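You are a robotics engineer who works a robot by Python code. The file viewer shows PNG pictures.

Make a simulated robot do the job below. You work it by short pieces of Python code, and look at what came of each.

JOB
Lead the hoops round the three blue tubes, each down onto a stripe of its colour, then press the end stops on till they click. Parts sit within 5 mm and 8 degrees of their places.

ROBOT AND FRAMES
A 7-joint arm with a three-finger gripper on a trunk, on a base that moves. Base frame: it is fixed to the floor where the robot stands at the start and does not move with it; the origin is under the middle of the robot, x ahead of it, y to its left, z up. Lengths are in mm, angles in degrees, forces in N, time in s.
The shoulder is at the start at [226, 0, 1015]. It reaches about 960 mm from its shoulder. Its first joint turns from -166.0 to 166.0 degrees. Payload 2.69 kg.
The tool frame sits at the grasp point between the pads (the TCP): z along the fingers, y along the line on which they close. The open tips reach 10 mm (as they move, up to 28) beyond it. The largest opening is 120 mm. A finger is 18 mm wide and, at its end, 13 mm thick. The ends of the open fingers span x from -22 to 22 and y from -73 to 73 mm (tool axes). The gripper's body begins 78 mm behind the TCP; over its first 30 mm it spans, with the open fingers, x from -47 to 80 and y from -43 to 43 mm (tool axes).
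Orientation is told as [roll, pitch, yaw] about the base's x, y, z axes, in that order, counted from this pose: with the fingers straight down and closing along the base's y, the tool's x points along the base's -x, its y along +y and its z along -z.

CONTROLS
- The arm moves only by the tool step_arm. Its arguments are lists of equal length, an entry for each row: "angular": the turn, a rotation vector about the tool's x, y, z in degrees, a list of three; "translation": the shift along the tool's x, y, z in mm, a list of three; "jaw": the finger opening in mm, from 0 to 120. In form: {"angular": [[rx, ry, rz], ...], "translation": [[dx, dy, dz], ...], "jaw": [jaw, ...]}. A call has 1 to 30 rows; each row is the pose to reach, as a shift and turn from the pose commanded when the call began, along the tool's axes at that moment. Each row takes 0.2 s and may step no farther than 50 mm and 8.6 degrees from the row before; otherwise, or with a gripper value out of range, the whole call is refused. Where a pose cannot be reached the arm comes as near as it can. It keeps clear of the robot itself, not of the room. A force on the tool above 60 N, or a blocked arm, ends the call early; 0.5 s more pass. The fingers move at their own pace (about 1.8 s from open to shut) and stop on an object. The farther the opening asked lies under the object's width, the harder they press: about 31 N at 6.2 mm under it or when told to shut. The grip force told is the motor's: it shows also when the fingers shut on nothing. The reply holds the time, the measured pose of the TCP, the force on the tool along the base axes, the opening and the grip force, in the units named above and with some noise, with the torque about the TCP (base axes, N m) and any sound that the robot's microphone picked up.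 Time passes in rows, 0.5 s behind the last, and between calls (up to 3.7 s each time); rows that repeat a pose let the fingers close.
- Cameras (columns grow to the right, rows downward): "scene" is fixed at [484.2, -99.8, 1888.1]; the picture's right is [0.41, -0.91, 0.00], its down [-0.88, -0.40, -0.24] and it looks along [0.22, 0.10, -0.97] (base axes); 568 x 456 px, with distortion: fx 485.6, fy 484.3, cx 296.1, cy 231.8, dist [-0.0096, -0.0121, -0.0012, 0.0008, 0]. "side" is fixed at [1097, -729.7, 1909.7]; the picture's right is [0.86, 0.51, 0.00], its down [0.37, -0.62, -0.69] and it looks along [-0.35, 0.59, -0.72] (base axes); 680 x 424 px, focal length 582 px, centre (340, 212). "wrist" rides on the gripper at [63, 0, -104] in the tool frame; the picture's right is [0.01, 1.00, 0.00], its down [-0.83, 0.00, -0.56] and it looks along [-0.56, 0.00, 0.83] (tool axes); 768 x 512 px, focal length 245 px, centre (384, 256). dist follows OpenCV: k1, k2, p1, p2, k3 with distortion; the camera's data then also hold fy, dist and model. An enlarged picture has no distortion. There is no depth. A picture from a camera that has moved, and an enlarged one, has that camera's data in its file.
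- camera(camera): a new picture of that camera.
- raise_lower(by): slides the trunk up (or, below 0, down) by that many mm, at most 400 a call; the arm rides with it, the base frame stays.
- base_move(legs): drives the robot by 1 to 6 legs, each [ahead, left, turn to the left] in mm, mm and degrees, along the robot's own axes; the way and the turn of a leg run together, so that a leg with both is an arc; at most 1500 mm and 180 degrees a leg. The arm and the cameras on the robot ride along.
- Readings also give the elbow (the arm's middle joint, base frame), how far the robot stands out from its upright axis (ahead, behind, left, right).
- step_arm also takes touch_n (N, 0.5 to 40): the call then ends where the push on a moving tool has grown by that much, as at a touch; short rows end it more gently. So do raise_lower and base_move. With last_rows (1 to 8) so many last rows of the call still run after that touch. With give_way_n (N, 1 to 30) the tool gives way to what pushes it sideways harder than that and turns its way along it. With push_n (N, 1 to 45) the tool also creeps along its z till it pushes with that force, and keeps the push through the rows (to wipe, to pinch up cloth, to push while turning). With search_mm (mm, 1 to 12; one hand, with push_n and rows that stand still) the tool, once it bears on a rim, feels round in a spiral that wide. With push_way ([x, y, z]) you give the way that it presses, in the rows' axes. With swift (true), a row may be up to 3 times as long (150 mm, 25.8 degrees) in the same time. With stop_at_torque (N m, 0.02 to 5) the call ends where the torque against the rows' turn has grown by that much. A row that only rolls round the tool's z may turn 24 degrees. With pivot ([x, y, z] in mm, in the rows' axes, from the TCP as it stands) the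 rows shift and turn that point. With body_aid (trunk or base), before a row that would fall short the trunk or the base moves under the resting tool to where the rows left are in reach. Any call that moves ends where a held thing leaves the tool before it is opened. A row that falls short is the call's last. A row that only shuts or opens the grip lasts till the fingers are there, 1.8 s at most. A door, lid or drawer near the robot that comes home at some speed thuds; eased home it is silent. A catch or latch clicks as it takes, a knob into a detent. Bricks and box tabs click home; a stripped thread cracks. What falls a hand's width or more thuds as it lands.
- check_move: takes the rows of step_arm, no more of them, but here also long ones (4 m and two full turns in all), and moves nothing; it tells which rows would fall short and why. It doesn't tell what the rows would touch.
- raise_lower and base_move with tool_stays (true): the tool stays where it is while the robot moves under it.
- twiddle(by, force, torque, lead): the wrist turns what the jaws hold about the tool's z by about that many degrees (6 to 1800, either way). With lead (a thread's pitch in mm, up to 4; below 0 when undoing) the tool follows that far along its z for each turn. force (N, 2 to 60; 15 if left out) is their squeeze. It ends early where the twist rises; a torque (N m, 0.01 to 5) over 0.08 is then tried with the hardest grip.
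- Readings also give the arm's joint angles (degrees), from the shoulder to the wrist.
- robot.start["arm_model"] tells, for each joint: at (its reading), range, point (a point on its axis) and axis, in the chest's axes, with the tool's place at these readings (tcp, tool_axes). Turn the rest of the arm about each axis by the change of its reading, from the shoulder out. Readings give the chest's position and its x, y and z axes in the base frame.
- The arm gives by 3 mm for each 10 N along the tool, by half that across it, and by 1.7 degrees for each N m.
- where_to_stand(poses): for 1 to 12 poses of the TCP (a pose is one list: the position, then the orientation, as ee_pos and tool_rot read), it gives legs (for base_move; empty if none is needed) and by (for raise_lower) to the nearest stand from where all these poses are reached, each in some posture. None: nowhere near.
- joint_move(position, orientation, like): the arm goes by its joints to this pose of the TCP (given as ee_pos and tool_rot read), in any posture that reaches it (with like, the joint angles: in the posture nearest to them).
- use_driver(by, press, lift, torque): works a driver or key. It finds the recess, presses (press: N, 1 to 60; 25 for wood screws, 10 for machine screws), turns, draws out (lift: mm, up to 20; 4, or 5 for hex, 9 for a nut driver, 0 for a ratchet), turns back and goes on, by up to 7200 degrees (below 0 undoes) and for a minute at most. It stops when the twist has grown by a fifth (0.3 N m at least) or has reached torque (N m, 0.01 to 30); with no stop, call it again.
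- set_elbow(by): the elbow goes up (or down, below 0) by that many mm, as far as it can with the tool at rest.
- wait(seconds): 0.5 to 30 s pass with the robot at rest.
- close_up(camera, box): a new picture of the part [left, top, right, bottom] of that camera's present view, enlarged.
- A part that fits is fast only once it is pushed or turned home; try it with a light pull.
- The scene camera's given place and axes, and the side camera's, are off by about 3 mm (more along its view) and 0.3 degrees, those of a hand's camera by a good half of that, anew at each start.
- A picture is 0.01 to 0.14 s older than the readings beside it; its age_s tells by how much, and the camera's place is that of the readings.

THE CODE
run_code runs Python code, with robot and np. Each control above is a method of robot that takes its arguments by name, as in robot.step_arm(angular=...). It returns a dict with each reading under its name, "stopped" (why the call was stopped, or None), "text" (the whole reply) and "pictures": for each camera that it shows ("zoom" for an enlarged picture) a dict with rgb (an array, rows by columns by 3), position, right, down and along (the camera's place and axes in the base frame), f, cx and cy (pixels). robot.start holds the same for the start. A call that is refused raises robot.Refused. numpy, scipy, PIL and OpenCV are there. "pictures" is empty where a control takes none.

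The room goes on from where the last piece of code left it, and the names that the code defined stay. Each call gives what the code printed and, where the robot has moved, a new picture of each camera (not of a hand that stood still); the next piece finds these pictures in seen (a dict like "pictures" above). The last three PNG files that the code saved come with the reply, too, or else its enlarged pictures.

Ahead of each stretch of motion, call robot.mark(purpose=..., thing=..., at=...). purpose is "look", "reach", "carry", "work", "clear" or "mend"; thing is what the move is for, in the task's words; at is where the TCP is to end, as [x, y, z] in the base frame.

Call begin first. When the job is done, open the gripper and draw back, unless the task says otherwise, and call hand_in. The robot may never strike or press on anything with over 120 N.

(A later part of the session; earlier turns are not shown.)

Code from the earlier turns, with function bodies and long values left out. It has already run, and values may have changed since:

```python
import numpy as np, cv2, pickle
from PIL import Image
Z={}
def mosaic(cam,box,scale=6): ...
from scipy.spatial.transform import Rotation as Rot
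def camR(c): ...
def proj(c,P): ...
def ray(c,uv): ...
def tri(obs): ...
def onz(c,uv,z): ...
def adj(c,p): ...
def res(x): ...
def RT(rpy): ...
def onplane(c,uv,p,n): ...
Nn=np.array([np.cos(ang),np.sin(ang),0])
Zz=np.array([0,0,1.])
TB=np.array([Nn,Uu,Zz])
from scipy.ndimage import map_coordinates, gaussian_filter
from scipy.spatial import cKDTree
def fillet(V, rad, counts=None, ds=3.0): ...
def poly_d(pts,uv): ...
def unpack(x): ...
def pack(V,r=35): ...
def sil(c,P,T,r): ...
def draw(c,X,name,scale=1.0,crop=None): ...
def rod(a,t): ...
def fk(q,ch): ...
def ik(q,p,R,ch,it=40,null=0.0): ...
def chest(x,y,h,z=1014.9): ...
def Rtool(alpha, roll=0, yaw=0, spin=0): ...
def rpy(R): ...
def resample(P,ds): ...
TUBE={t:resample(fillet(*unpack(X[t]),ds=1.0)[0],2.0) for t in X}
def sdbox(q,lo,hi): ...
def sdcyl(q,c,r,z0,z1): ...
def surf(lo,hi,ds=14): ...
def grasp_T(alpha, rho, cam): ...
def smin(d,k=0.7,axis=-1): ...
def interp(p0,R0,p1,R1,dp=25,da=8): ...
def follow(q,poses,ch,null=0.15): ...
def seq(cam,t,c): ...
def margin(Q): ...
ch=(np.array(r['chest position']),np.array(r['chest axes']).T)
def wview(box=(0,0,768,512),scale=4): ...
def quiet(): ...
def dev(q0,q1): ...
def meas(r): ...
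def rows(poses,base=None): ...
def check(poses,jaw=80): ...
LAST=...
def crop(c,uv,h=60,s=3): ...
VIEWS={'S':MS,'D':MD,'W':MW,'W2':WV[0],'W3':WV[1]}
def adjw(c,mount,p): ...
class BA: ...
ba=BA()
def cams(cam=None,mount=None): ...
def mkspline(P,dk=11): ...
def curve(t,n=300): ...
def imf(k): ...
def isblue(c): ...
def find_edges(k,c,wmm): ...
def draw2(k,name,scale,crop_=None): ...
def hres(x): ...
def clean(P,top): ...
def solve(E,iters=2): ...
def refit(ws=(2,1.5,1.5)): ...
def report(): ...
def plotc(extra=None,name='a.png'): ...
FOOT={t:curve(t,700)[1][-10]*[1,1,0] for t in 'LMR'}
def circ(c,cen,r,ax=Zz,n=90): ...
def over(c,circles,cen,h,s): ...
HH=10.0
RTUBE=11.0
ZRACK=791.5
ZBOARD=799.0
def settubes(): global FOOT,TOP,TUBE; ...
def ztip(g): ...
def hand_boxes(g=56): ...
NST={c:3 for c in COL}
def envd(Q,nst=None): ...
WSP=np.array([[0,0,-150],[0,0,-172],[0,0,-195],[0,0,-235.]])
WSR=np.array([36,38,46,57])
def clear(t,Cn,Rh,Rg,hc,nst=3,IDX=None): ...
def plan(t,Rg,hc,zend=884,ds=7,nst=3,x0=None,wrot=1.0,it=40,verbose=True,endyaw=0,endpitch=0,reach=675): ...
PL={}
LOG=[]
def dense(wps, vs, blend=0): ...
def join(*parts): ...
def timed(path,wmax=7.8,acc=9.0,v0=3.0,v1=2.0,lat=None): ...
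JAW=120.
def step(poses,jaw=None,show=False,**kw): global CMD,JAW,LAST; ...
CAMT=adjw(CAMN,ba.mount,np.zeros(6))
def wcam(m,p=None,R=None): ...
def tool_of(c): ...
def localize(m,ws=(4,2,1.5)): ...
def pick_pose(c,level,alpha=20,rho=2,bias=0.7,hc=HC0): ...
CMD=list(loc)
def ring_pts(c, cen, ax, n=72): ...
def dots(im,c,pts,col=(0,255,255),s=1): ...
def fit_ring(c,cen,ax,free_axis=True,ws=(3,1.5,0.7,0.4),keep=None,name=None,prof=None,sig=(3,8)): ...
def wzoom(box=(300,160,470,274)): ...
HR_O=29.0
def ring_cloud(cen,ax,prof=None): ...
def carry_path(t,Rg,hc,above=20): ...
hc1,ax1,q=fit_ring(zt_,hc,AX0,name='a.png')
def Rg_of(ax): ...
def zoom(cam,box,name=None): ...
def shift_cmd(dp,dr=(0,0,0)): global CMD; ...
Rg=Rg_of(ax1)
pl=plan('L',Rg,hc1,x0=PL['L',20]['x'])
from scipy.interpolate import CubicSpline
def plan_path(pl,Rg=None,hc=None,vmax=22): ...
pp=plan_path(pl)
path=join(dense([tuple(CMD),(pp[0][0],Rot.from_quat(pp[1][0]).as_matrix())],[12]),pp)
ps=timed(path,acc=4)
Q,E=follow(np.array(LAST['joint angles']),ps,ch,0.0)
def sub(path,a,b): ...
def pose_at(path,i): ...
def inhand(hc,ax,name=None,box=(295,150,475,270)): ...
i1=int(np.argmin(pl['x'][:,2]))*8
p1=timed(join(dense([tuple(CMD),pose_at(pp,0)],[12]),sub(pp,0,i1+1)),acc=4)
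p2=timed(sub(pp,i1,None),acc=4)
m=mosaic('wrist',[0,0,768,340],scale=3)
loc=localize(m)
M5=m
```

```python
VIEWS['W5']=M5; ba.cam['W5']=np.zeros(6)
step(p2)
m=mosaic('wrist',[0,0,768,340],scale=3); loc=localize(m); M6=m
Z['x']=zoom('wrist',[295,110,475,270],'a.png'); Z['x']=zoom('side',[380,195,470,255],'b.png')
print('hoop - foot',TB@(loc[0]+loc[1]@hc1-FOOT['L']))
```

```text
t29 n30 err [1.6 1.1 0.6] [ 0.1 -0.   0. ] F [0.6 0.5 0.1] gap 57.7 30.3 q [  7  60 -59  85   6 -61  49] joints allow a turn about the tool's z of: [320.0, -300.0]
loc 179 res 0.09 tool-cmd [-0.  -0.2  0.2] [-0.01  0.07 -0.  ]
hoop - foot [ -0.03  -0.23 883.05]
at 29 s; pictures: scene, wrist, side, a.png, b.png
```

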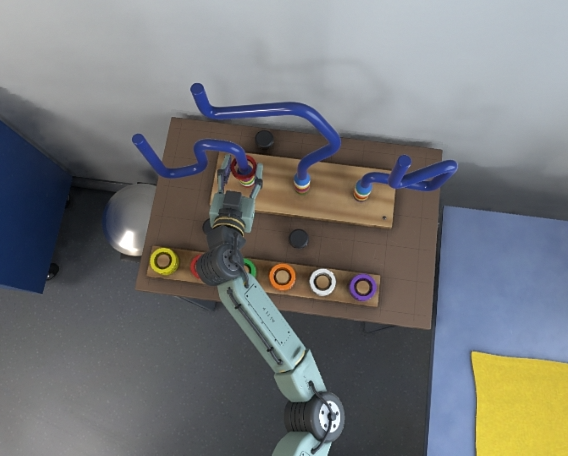

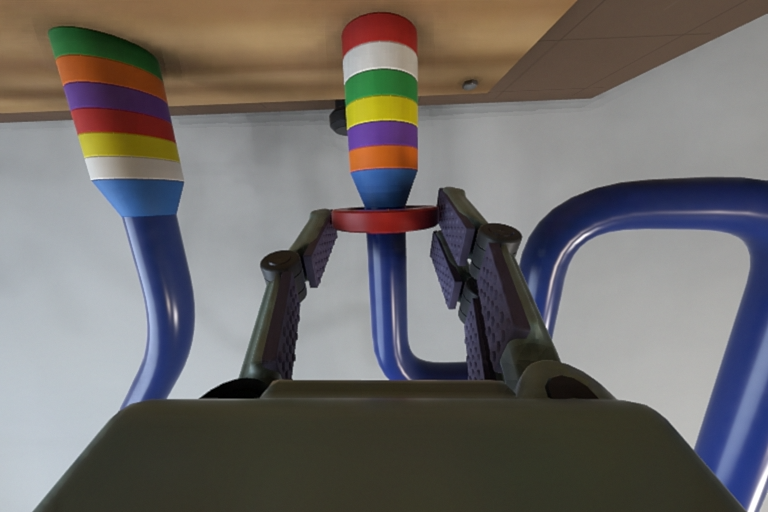

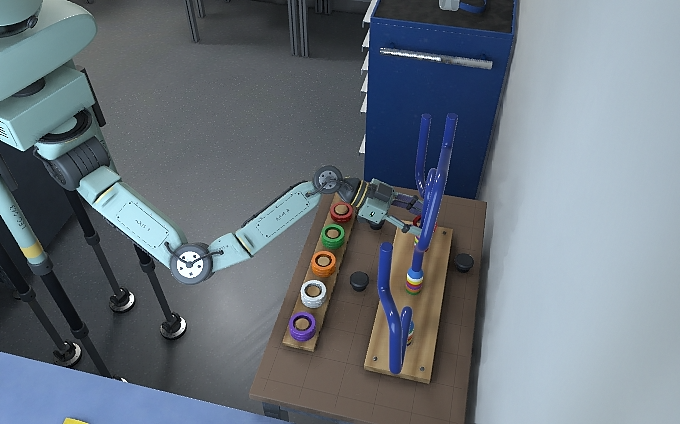

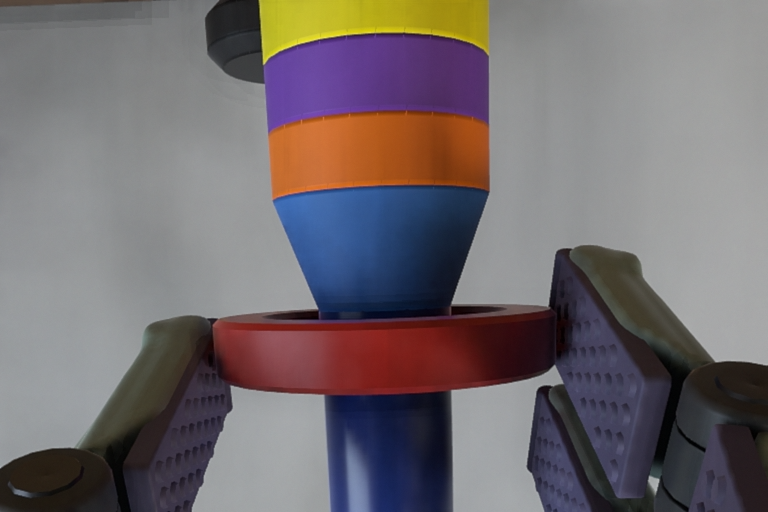

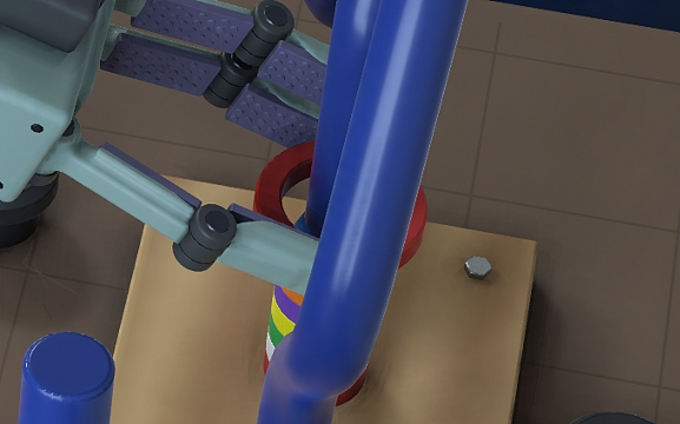

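```python
VIEWS['W6']=M6; ba.cam['W6']=np.zeros(6)
z=adj(zoom('side',[380,195,470,255]),ba.cam['D']); im=z['rgb'].copy(); cen=loc[0]+loc[1]@hc1; ax=loc[1]@ax1
dots(im,z,ring_cloud(cen,ax,[(28,5),(20.5,5),(29,-4)])[::5]); dots(im,z,ring_cloud(FOOT['L']+Zz*799,Zz,[(18,0)])[::8],(255,255,0))
z2=adj(zoom('scene',[205,140,285,205]),ba.cam['S']); im2=z2['rgb'].copy(); dots(im2,z2,ring_cloud(cen,ax,[(28,5),(20.5,5)])[::5]); dots(im2,z2,ring_cloud(FOOT['L']+Zz*799,Zz,[(18,0)])[::8],(255,255,0))
Image.fromarray(np.hstack([im,im2[:424]])).save('a.png')
PLACED={t:0 for t in 'LMR'}; CAPPED=[]
def hand_pts(g):
    f,r_=hand_boxes(max(g,40)); return np.vstack([surf(*b,ds=7) for b in f]),np.vstack([surf(*b,ds=10) for b in r_])
def scan(poses,g,label='',q=None):
    F,B=hand_pts(g); A=np.vstack([TUBE[t] for t in TUBE]); tr=cKDTree(A); out=[]
    allp=[]; prev=tuple(CMD)
    for p in poses: allp+=interp(*prev,*p,6,3); prev=p
    def dd(Q):
        d=np.minimum(envd(Q),tr.query(Q)[0]-RTUBE)
        for t in 'LMR':
            d=np.minimum(d,sdcyl(Q,FOOT[t],18,790,862))
            if PLACED[t]: d=np.minimum(d,sdcyl(Q,FOOT[t],HR_O,790,ZBOARD+HH*PLACED[t]))
        for t in CAPPED: d=np.minimum(d,sdcyl(Q,TOP[t],22.5,TOP[t][2]-26,TOP[t][2]+12))
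        return d
    for p,R in allp: out.append((dd(p+F@R.T).min(),dd(p+B@R.T).min(),(dd(p+WSP@R.T)-WSR).min()))
    out=np.array(out); print('scan',label,'finger/body/wrist',out.min(0).round(1),'at',(out.argmin(0)/len(out)).round(2)); return out.min(0)
NST['red']=2
def seat_pose(t,Rt,hc,drop=13.0):
    return FOOT[t]+Zz*(ZBOARD+HH*(PLACED[t]+0.5)+drop)-Rt@hc,Rt
ps=timed(dense([tuple(CMD),seat_pose('L',TB.T@Rg,hc1,13.5)],[10]),acc=4); scan(ps,57.7); print(len(ps),LAST['elbow']@TB.T)
```

```text
scan  finger/body/wrist [ 3.4 10.2 32.3] at [0.93 0.93 0.93]
9 [ 314.01 -282.66  858.7 ]
at 29 s; pictures: a.png
```

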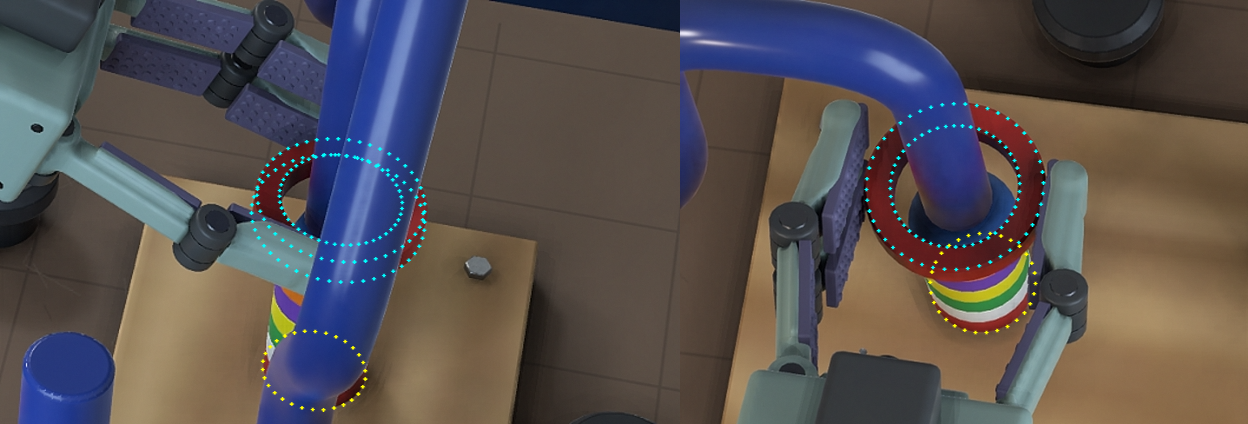

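```python
sp_=seat_pose('L',TB.T@Rg,hc1,13.5); sp_=(sp_[0]-Nn*0.3,sp_[1])
ps=timed(dense([tuple(CMD),sp_],[10]),acc=4)
r=step(ps,touch_n=6)
if not r['stopped']:
    robot.mark(purpose='clear',thing='red hoop',at=CMD[0].round().tolist())
    step([tuple(CMD)],72); PLACED['L']=1
Z['x']=zoom('wrist',[295,150,475,270],'a.png')
```

```text
t32 n9 err [ 1.9  0.7 -1.1] [ 0.1 -0.1  0.1] F [ 0.6  0.2 -1.1] gap 57.7 30.1 q [  8  54 -61  82   0 -56  52] joints allow a turn about the tool's z of: [320.0, -310.0]
t33 n1 err [ 2.   0.6 -1.2] [ 0.1 -0.1  0.1] F [ 0.5 -0.   0.6] gap 71.3 0.1 q [  8  54 -61  82   0 -56  52] mean force: [0.38, 0.19, -0.31] joints allow a turn about the tool's z of: [320.0, -310.0]
at 33 s; pictures: scene, wrist, side, a.png
```

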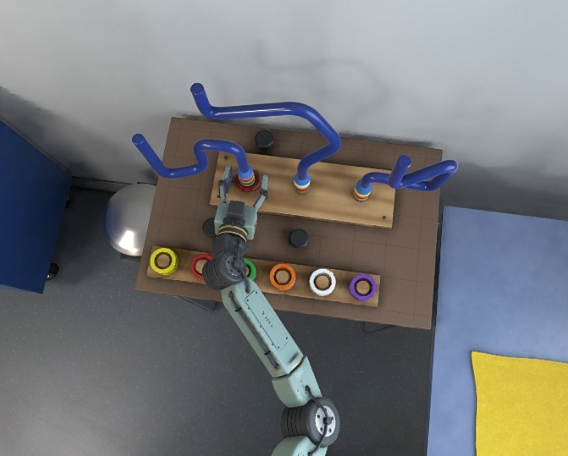

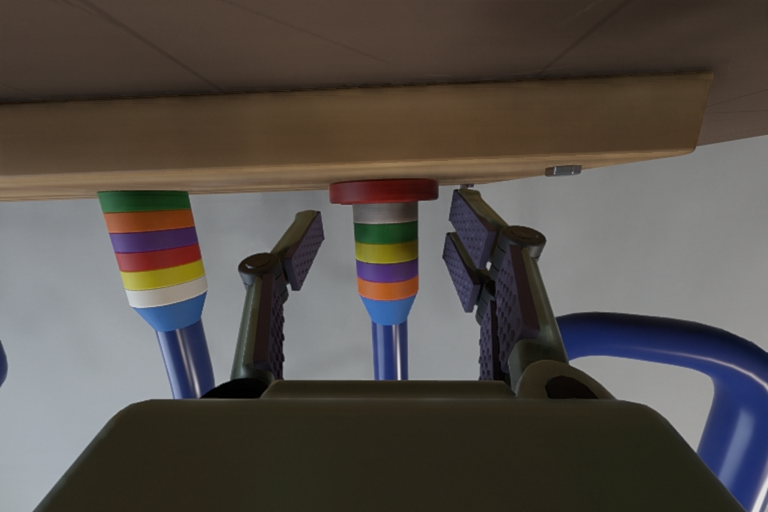

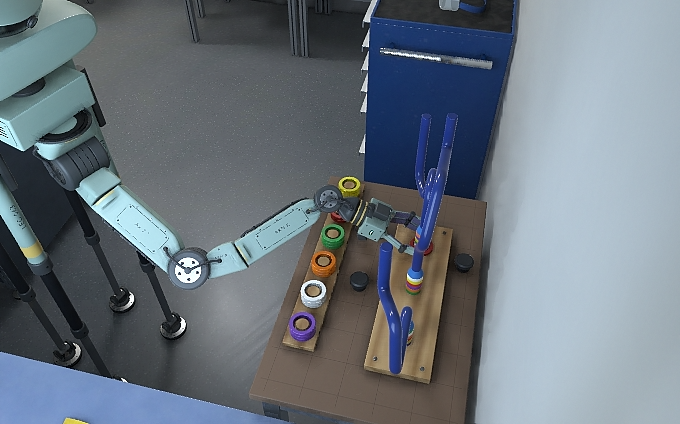

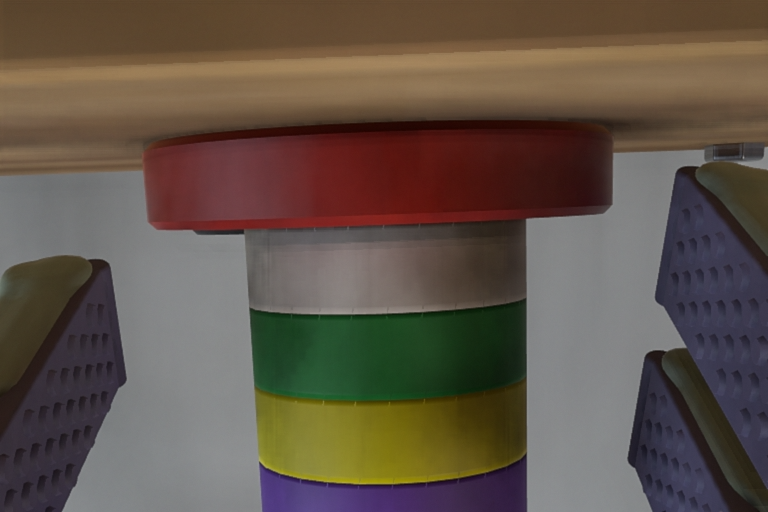

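```python
HC0=np.array([7.0,0,20.])
def to_pick(c,g,hc=None,rise=None):
    hc=HC0; p,R=CMD; h0=p+R@hc; back=-R[:,2]*[1,1,0]; back/=np.linalg.norm(back)
    zc=872; hg=g[0]+g[1]@hc
    W=[h0,h0+back*4+Zz*max(0,zc-22-h0[2])*1.0+Zz*2,h0*[1,1,0]+back*55+Zz*max(zc,h0[2]+8),hg*[1,1,0]+Nn*10+Zz*zc,hg+Zz*22,hg]
    Rs=[R,R,R,g[1],g[1],g[1]]
    return dense([(w-r_@hc,r_) for w,r_ in zip(W,Rs)],[18,25,42,22,11],9)
def grab(c,alpha=20,rho=2,hc=None,go=True,close=True,**kw):
    g=pick_pose(c,NST[c],alpha,rho,hc=HC0 if hc is None else hc,**kw); ps=timed(to_pick(c,g),acc=8)
    cl_=scan(ps,72,c); ck=check(ps[-30:],72) if not go else ''
    if not go: print(len(ps),ck); return g
    assert cl_[1]>4 and cl_[2]>8 and cl_[0]>0.5
    robot.mark(purpose='reach',thing=c+' hoop',at=g[0].round().tolist())
    if close: r=step(ps+[g,g],[72]*(len(ps)+1)+[53])
    else: r=step(ps,72)
    assert not r['stopped']
    return g
def tcam(z): z=dict(z); z.update({k:CAMT[k] for k in ('position','right','down','along')}); return z
def bright(z,name,s=1.0): Image.fromarray(cv2.resize((np.sqrt(z['rgb'].astype(np.float32))*16).clip(0,255).astype(np.uint8),None,fx=s,fy=s,interpolation=cv2.INTER_AREA)).save(name)
def onpile(g,hc=None,name='a.png'):
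    hc=HC0 if hc is None else hc; ax=g[1].T@Zz
    h,a,q=fit_ring(tcam(wzoom()),hc,ax,False,keep=lambda h,n:n[:,1]>-0.3,name=name); print('on pile',h.round(1),'q %.2f'%q); return h,a,q
g=grab('white'); h,a,q=onpile(g)
```

```text
scan white finger/body/wrist [ 5.8 15.5 37.6] at [0.97 0.   0.  ]
t37 n19 err [1.1 0.9 0.9] [ 0.  -0.2  0.2] F [-1.1 -0.2  0.9] gap 57.9 18.1 q [ 66  30 -79 129  16 -61  20] mean force: [-0.09, 0.08, 0.18] joints allow a turn about the tool's z of: [170.0, -310.0]
on pile [ 7.7 -0.1 19.6] q 0.69
at 37 s; pictures: scene, wrist, side, a.png
```

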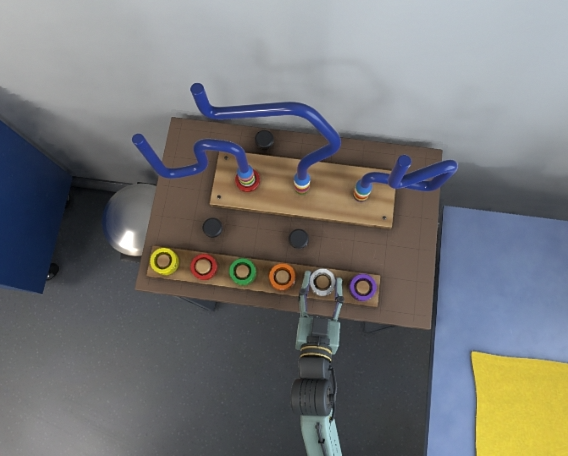

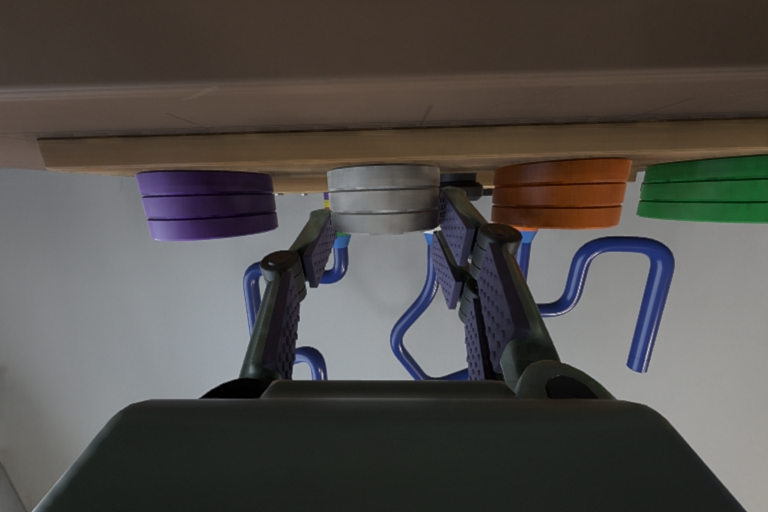

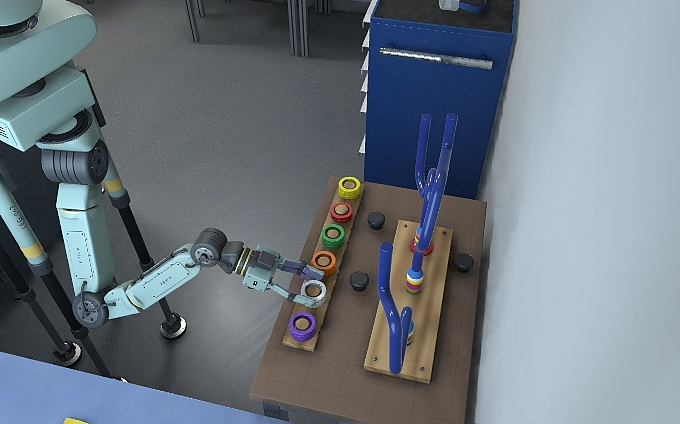

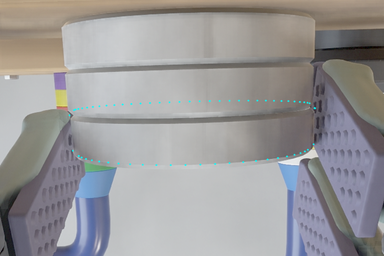

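```python
VIEWS['W7']=mosaic('wrist',[200,200,700,390],scale=3); ba.cam['W7']=np.zeros(6)
PLAN={'L':pl}
def inhand(hc,ax,name=None,tube=True):
    z=tcam(zoom('wrist',(295,150,475,270))); cx=proj(z,hc)[0]; pxmm=z['f']/((hc-z['position'])@z['along'])
    keep=(lambda h,n:~((n[:,1]<0)&(np.abs(h[:,0]-cx)<19*pxmm))) if tube else None
    h,a,q=fit_ring(z,hc,ax,name=name,keep=keep,ws=(2,1,0.6,0.4)); print('in hand',h.round(1),'alpha %.1f roll %.1f q %.2f'%(np.degrees(np.arctan2(-a[2],-a[0])),np.degrees(np.arcsin(a[1])),q)); return h,a,q
def full_path(t,Rg,hc,start,drop=13.0):
    pl=PLAN[t]; pp=plan_path(pl,Rg,hc,vmax=25); p0=pose_at(pp,0); pe=pose_at(pp,-1); p,R=start
    lift=(p+Zz*(ZRACK+42-(p+R@hc)[2]),R); up=(lift[0]+Zz*25,R); back=p0[1][:,2]*[1,1,0]; back/=np.linalg.norm(back)
    a=dense([(p,R),lift],[10]); b=dense([lift,up,(p0[0]-back*62+Zz*20,p0[1]),(p0[0]+Zz*17,p0[1]),p0],[25,42,24,14],7)
    d=dense([pe,seat_pose(t,pe[1],hc,drop)],[12]); path=join(a,b,pp,d)
    return path,len(a[0])+len(b[0])-2,len(pp[0])
TK=dict(wmax=8.2,acc=6)
def piece(path,i0,nmax):
    lo,hi=i0+3,len(path[0])
    if len(timed(sub(path,i0,hi),**TK))<=nmax: return hi-1
    while hi-lo>1:
        m=(lo+hi)//2
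        if len(timed(sub(path,i0,m),**TK))<=nmax: lo=m
        else: hi=m
    return lo-1
def lead(c,t,hc,ax,drop=13.0,release=True,replan=False,nst=3,**kw):
    global HC,AXH
    start=tuple(CMD); Rg=Rg_of(ax); NST[c]-=1
    if replan: PLAN[t]=plan(t,Rg,hc,x0=PLAN[t]['x'],nst=nst,**kw)
    path,j0,npp=full_path(t,Rg,hc,start,drop); i=0; first=True
    robot.mark(purpose='carry',thing=c+' hoop',at=path[0][-1].round().tolist())
    while i<len(path[0])-1:
        tot=len(timed(sub(path,i,None),**TK)); ncall=1 if tot<=30 else int(np.ceil((tot-2)/28.0)); ncall=max(ncall,1 if tot<=30 else 2)
        j=piece(path,i,30 if ncall==1 else min(30,int(np.ceil(tot/ncall))+2)); ps=timed(sub(path,i,j+1),**TK)
        ck=check(ps,49.5); assert ck.startswith('every'),ck
        r=step(ps,[JAW]*6+[49.5]*(len(ps)-6) if first else 49.5); first=False
        assert not r['stopped'] and 55<r['finger_gap']<61 and np.linalg.norm(r['contact_force'])<8
        i=j
        if i<len(path[0])-1:
            h,a,q=inhand(hc,ax,'b.png'); dv=np.degrees(np.arccos(min(1,a@ax)))
            if q>0.7:
                assert np.linalg.norm(h-hc)<3 and dv<7,'hoop moved'
                hc,ax=h,a; Rg=Rg_of(ax); n_old=len(path[0]); jo=j0; path,j0,npp=full_path(t,Rg,hc,start,drop); i+=j0-jo
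            HC,AXH=hc,ax
    print('elbow',(TB@np.array(LAST['elbow'])).round())
    if release:
        robot.mark(purpose='clear',thing=c+' hoop',at=CMD[0].round().tolist())
        step([tuple(CMD)],72); PLACED[t]+=1
        zoom('wrist',[295,130,475,250],'a.png')
_step0=step
def step(poses,jaw=None,**kw):
    import io,contextlib,re
    b=io.StringIO()
    with contextlib.redirect_stdout(b): r=_step0(poses,jaw,**kw)
    print(re.sub(r"joints allow.*?\]|mean force.*?\]","",b.getvalue()).strip()); return r
lead('white','L',h,a)
```

```text
t44 n29 err [ 1.3  0.4 -0.5] [ 0.1  0.3 -0.1] F [-0.8 -0.3 -0.8] gap 57.9 30.2 q [-11  66 -64  80  -7 -72  61]
in hand [ 6.7 -0.2 19.9] alpha 19.9 roll 2.1 q 0.92
t50 n29 err [-0.2 -0.1 -0.2] [ 0.  -0.1 -0.1] F [ 0.   0.  -0.3] gap 57.9 30.3 q [  -9  102 -107   70   28  -76  -48]
in hand [ 6.8 -0.1 19.8] alpha 19.8 roll 2.1 q 0.89
t56 n27 err [0.  1.7 0.9] [-0.  -0.1  0.3] F [ 0.2 -0.7  0.9] gap 57.9 29.7 q [  8  55 -62  83   1 -56  52]
elbow [ 298. -280.  826.]
t56 n1 err [0.  1.7 0.8] [-0.  -0.1  0.3] F [-0.4 -0.4 -1.2] gap 71.5 0.1 q [  8  55 -62  83   1 -56  52]
at 56 s; pictures: scene, wrist, side, b.png, a.png
```

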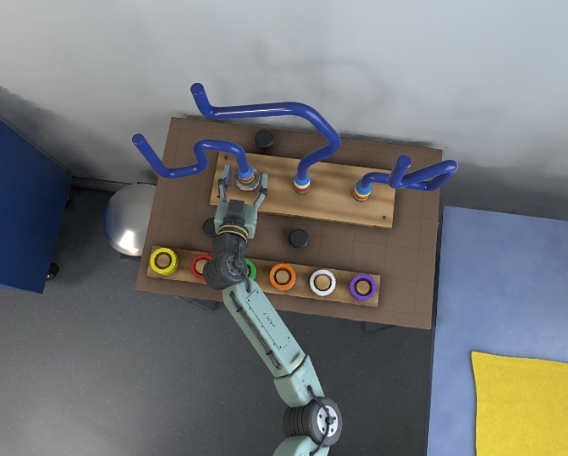

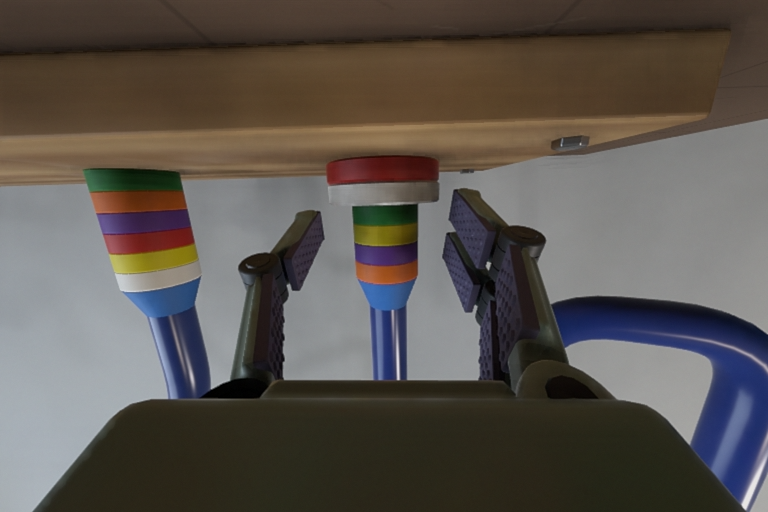

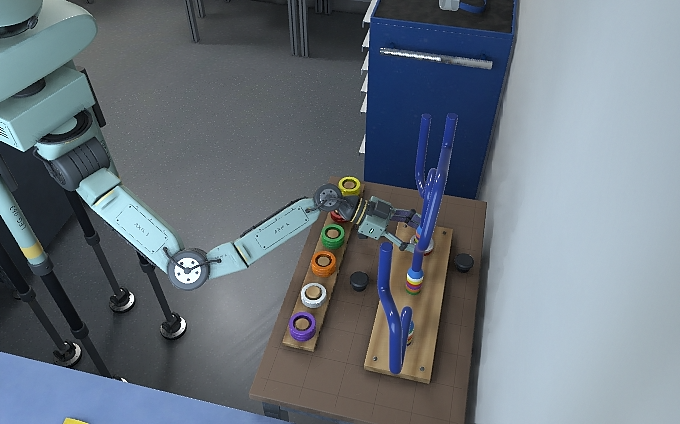

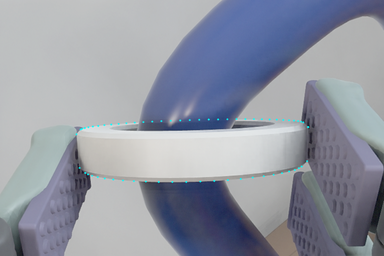

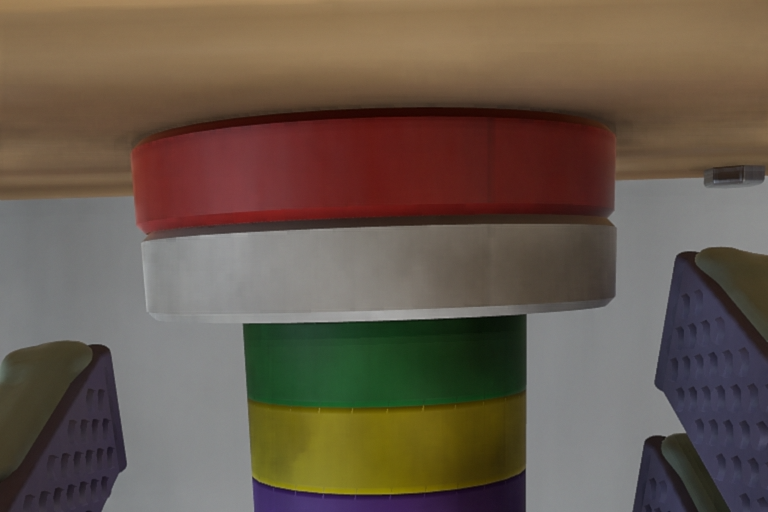

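```python
def cycle(c,t,alpha=20,rho=2,hc=None,**kw):
    g=grab(c,alpha,rho,hc); hn=HC0 if hc is None else hc
    h,a,q=onpile(g,hn,None)
    assert 56<LAST['finger_gap']<60 and LAST['gripper_force']>10
    if q>0.75: assert np.linalg.norm(h-hn)<2.5,'off the plan'
    else: h=hn
    lead(c,t,h,a,**kw)
cycle('green','L')
```

```text
scan green finger/body/wrist [ 5.8 17.5 44. ] at [0.96 0.09 0.  ]
t60 n16 err [ 0.1 -0.9  1.6] [ 0.2 -0.   0.2] F [-0.4 -0.1  0.1] gap 58.0 18.2 q [ 38  33 -82 129  -9 -75  44]
on pile [ 7.4 -0.1 19.3] q 0.92
t66 n27 err [0.  0.8 0.6] [-0. -0.  0.] F [ 0.4 -0.3 -0.3] gap 58.0 30.8 q [-11  65 -66  80 -12 -70  54]
in hand [ 7.3 -0.1 19.4] alpha 20.1 roll 2.2 q 0.97
t72 n28 err [ 0.5 -0.1  0.2] [ 0. -0.  0.] F [ 0.7 -0.  -0.7] gap 58.0 29.7 q [ -10   99 -100   68   26  -79  -50]
in hand [ 7.3 -0.1 19.4] alpha 20.2 roll 2.2 q 0.95
t78 n26 err [0.2 0.3 1. ] [ 0.1 -0.1 -0.2] F [0.1 0.8 1. ] gap 58.0 30.1 q [  6  53 -56  83   0 -57  48]
elbow [ 296. -268.  821.]
t78 n1 err [0.1 0.5 1.1] [ 0.1  0.  -0.2] F [ 0.2  0.3 -0.6] gap 71.7 0.1 q [  6  53 -56  83   0 -57  48]
at 78 s; pictures: scene, wrist, side, b.png, a.png
```

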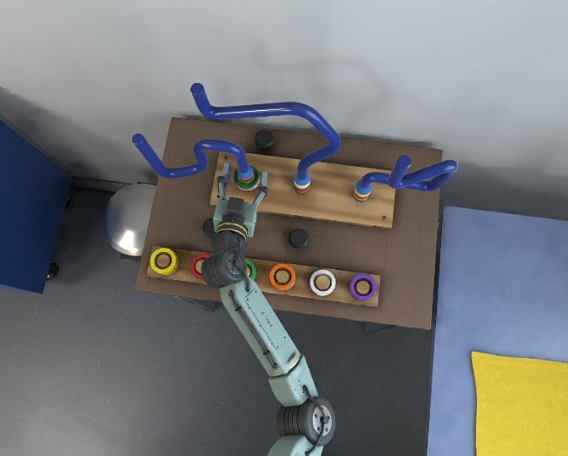

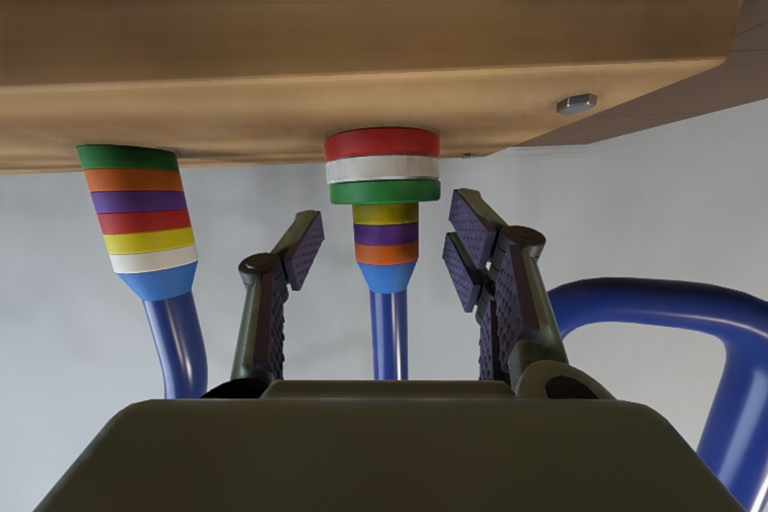

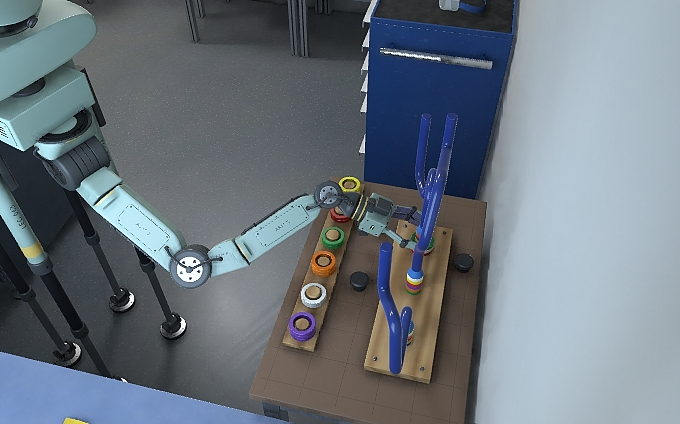

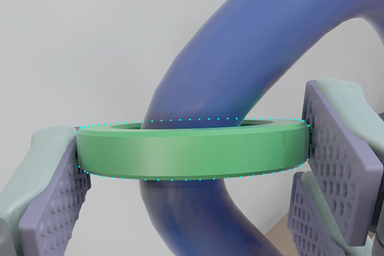

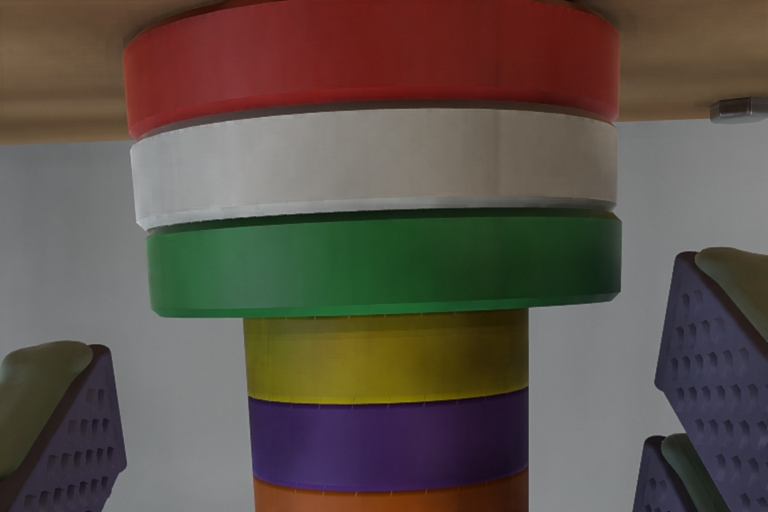

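```python
cycle('yellow','L')
g=pick_pose('purple',3); ps=timed(to_pick('purple',g),acc=8); Q,E=follow(np.array(LAST['joint angles']),ps,ch,0.0); print(Q[-1].round(),np.array([TB@fk(q,ch)[2][3] for q in Q[::4]]).round(),TB@fk(Q[-1],ch)[2][3])
print('white pick elbow',TB@fk(np.array([66,30,-79,129,16,-61,20.]),ch)[2][3])
```

```text
scan yellow finger/body/wrist [ 5.8 18.5 59.7] at [0.97 0.   0.  ]
t83 n17 err [ 1.2 -0.2  0.8] [-0.   0.  -0.1] F [-0.   0.6  0.8] gap 58.0 18.2 q [  0  40 -70 114 -21 -87  58]
on pile [ 7.6 -0.1 19.4] q 0.95
t89 n27 err [ 0.5 -0.  -0.3] [ 0.1 -0.2  0.2] F [0.7 0.1 0.1] gap 58.0 30.1 q [-11  62 -65  79 -18 -68  42]
in hand [ 7.4 -0.1 19.6] alpha 20.2 roll 2.0 q 0.95
t94 n27 err [2.2 0.2 1.1] [ 0.2  0.1 -0.1] F [ 0.4  0.4 -0.1] gap 58.0 30.4 q [-10  94 -90  65  21 -82 -53]
in hand [ 7.4 -0.1 19.7] alpha 20.1 roll 2.0 q 0.93
t100 n24 err [1.1 0.4 0.6] [-0.  -0.   0.1] F [ 0.1 -0.6 -0.5] gap 58.0 29.8 q [  1  50 -46  84  -2 -58  39]
elbow [ 292. -246.  803.]
t100 n1 err [1.2 0.3 0.9] [-0.  -0.   0.1] F [-0.3  0.4  1.2] gap 71.4 0.1 q [  1  50 -46  84  -2 -58  39]
[ 51.  18. -44. 123.  30. -66.  -7.] [[ 292. -245.  799.]
 [ 258. -269.  768.]
 [ 177. -316.  725.]
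 [ 116. -336.  706.]
 [  85. -298.  681.]] [  83.64 -295.58  680.07]
white pick elbow [  66.53 -360.52  706.32]
at 101 s; pictures: scene, wrist, side, b.png, a.png
```

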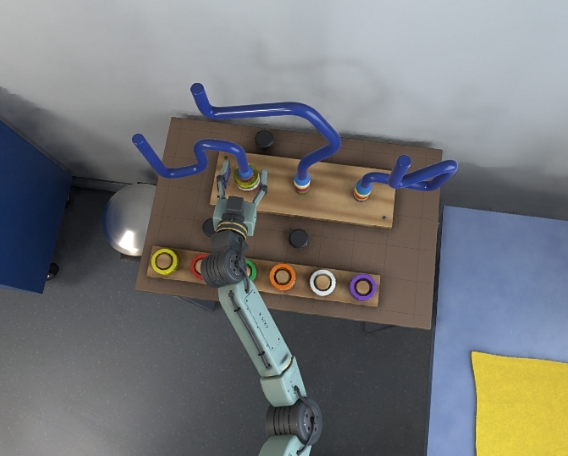

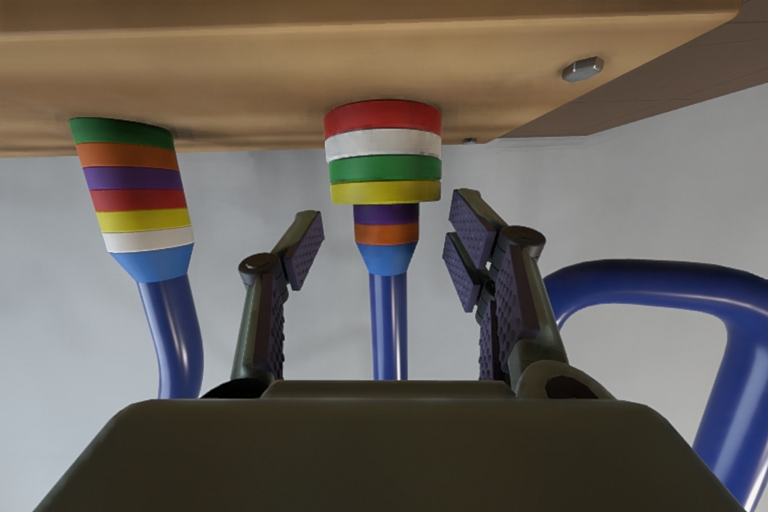

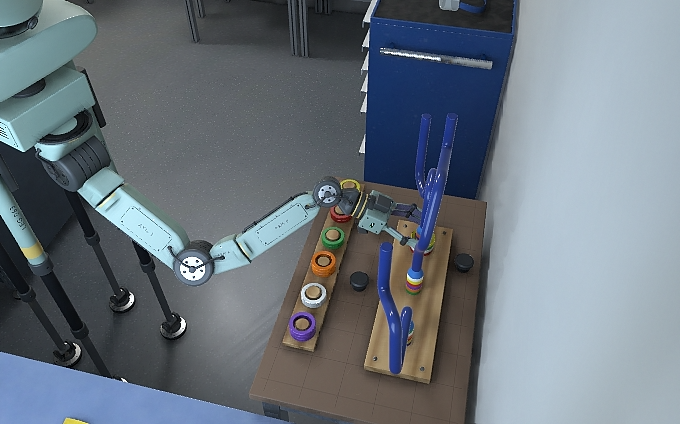

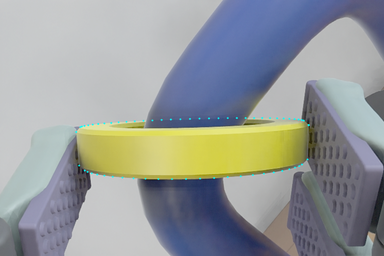

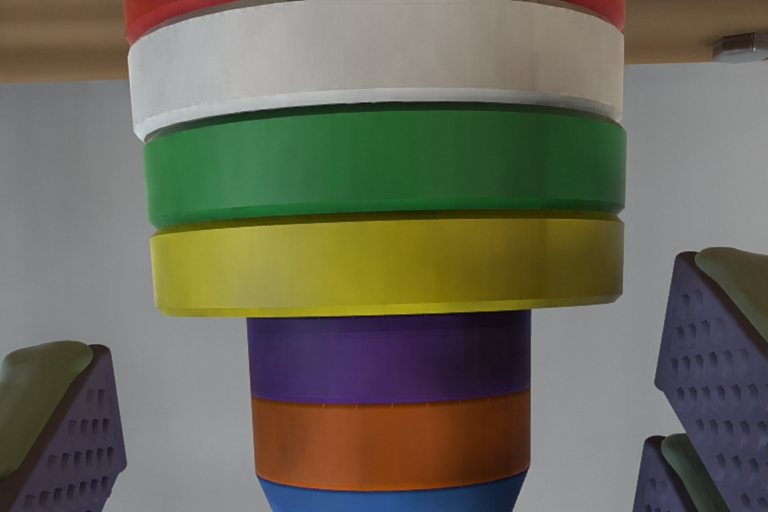

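```python
def armclear(ps):
    Q,E=follow(np.array(LAST['joint angles']),ps,ch,0.0); tr=cKDTree(np.vstack(list(TUBE.values()))); o=[]
    for q in Q:
        pts=fk(q,ch)[2]; S=pts[3]+np.linspace(0,1,10)[:,None]*(pts[5]-pts[3]); rad=np.linspace(62,46,10); qq=S@TB.T
        d=np.minimum(np.minimum(envd(S),sdbox(qq,(-400,-1200,0),(830,-545,760))),tr.query(S)[0]-RTUBE)-rad; o.append(d.min())
    return min(o)
_check0=check
def check(poses,jaw=80):
    a=armclear(poses)
    if a<25: print('forearm clearance',round(a,1))
    assert a>8
    return _check0(poses,jaw)
cycle('purple','L')
```

```text
scan purple finger/body/wrist [ 5.8 20.9 67.5] at [0.98 0.99 0.  ]
t105 n20 err [1.6 1.7 0.3] [-0.  0. -0.] F [-0.1 -0.4  0.4] gap 57.9 17.7 q [ 51  18 -45 123  30 -65  -8]
on pile [ 7.1 -0.1 19.2] q 0.95
t111 n28 err [1.2 0.6 1.2] [-0.1  0.1  0.3] F [-0.3  0.2 -0.7] gap 57.9 29.7 q [-17  68 -48  78  -3 -77  51]
in hand [ 7.  -0.1 19.3] alpha 20.3 roll 2.0 q 0.96
t118 n29 err [1.2 1.2 1. ] [ 0.1 -0.2 -0.1] F [-0.6  0.5 -0.7] gap 57.9 30.3 q [  -4   96 -109   77    3  -73  -62]
in hand [ 6.9 -0.1 19.3] alpha 20.3 roll 2.0 q 0.96
t123 n28 err [1.3 1.2 0.1] [-0.2 -0.1  0.3] F [0.3 0.1 0.2] gap 57.9 30.6 q [  1  51 -47  84  -1 -59  39]
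elbow [ 297. -248.  813.]
t124 n1 err [1.3 1.3 0. ] [ 0.2 -0.3  0.1] F [ 0.  -0.3  0.2] gap 71.6 0.1 q [  1  50 -46  84  -1 -59  40]
at 124 s; pictures: scene, wrist, side, b.png, a.png
```

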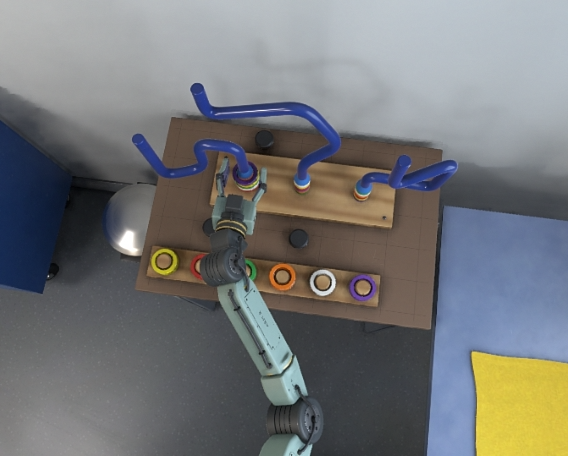

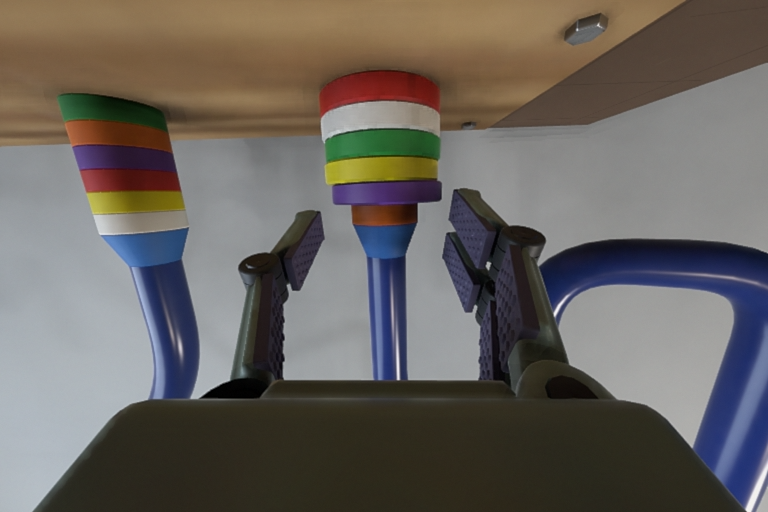

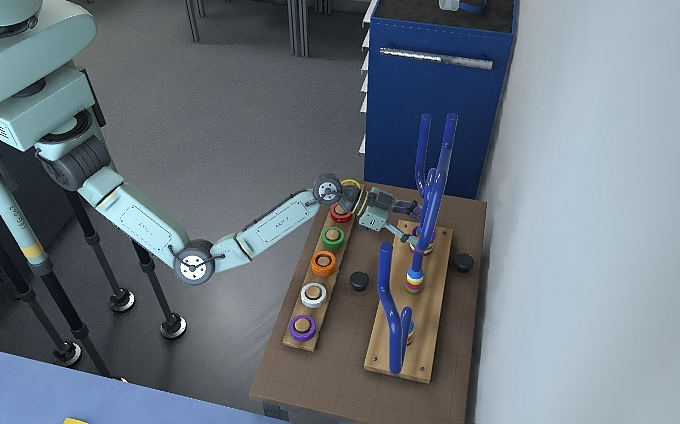

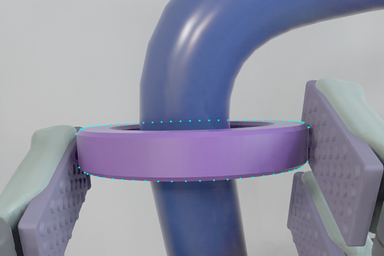

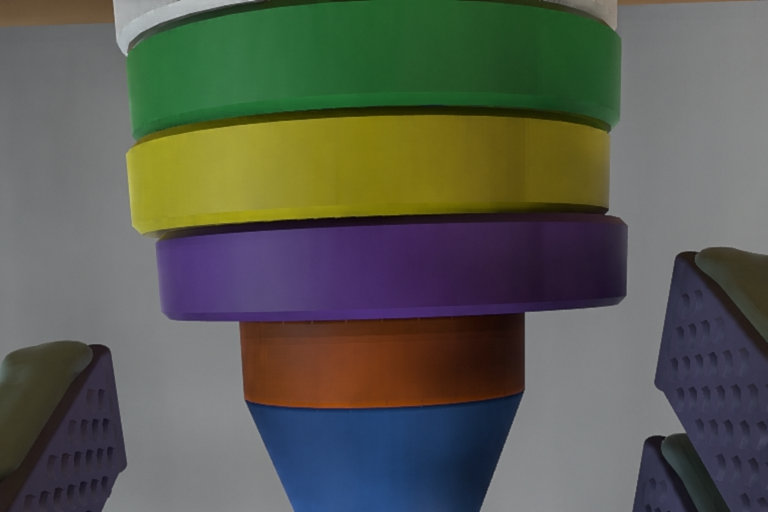

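```python
cycle('orange','L')
m=mosaic('wrist',[0,0,768,390],scale=2); loc=localize(m); VIEWS['W8']=m; ba.cam['W8']=np.zeros(6)
```

```text
scan orange finger/body/wrist [ 5.8 20.9 76.1] at [0.96 0.98 0.  ]
t128 n16 err [2.2 0.4 0.1] [-0.2 -0.1  0.3] F [0.9 0.5 0.5] gap 58.1 17.9 q [ 34  12 -54 131   2 -68  11]
on pile [ 6.6 -0.1 18.6] q 0.92
t134 n27 err [0.1 1.5 1.4] [ 0.2  0.1 -0.3] F [-0.6 -0.7 -0.3] gap 58.1 29.7 q [-17  60 -50  80 -14 -71  53]
in hand [ 6.5 -0.1 18.8] alpha 20.1 roll 1.7 q 0.96
t140 n27 err [0.5 0.6 0.1] [-0.1 -0.1 -0.1] F [0.2 0.2 0.6] gap 58.1 30.3 q [  -4   93 -100   77    6  -74  -64]
in hand [ 6.4 -0.1 18.9] alpha 20.1 roll 1.7 q 0.93
t145 n26 err [0.8 0.5 0.1] [-0.  -0.5  0.2] F [ 0.7 -0.9 -0.6] gap 58.1 30.5 q [ -2  49 -41  84  -2 -59  35]
elbow [ 294. -234.  803.]
t146 n1 err [0.9 0.5 0.1] [-0.1  0.3  0.2] F [-0.1  0.2 -0.8] gap 71.4 0.1 q [ -2  49 -41  84  -2 -60  35]
loc 220 res 0.11 tool-cmd [ 0.2 -0.2  0.1] [-0.2   0.33  0.2 ]
at 146 s; pictures: scene, wrist, side, b.png, a.png
```

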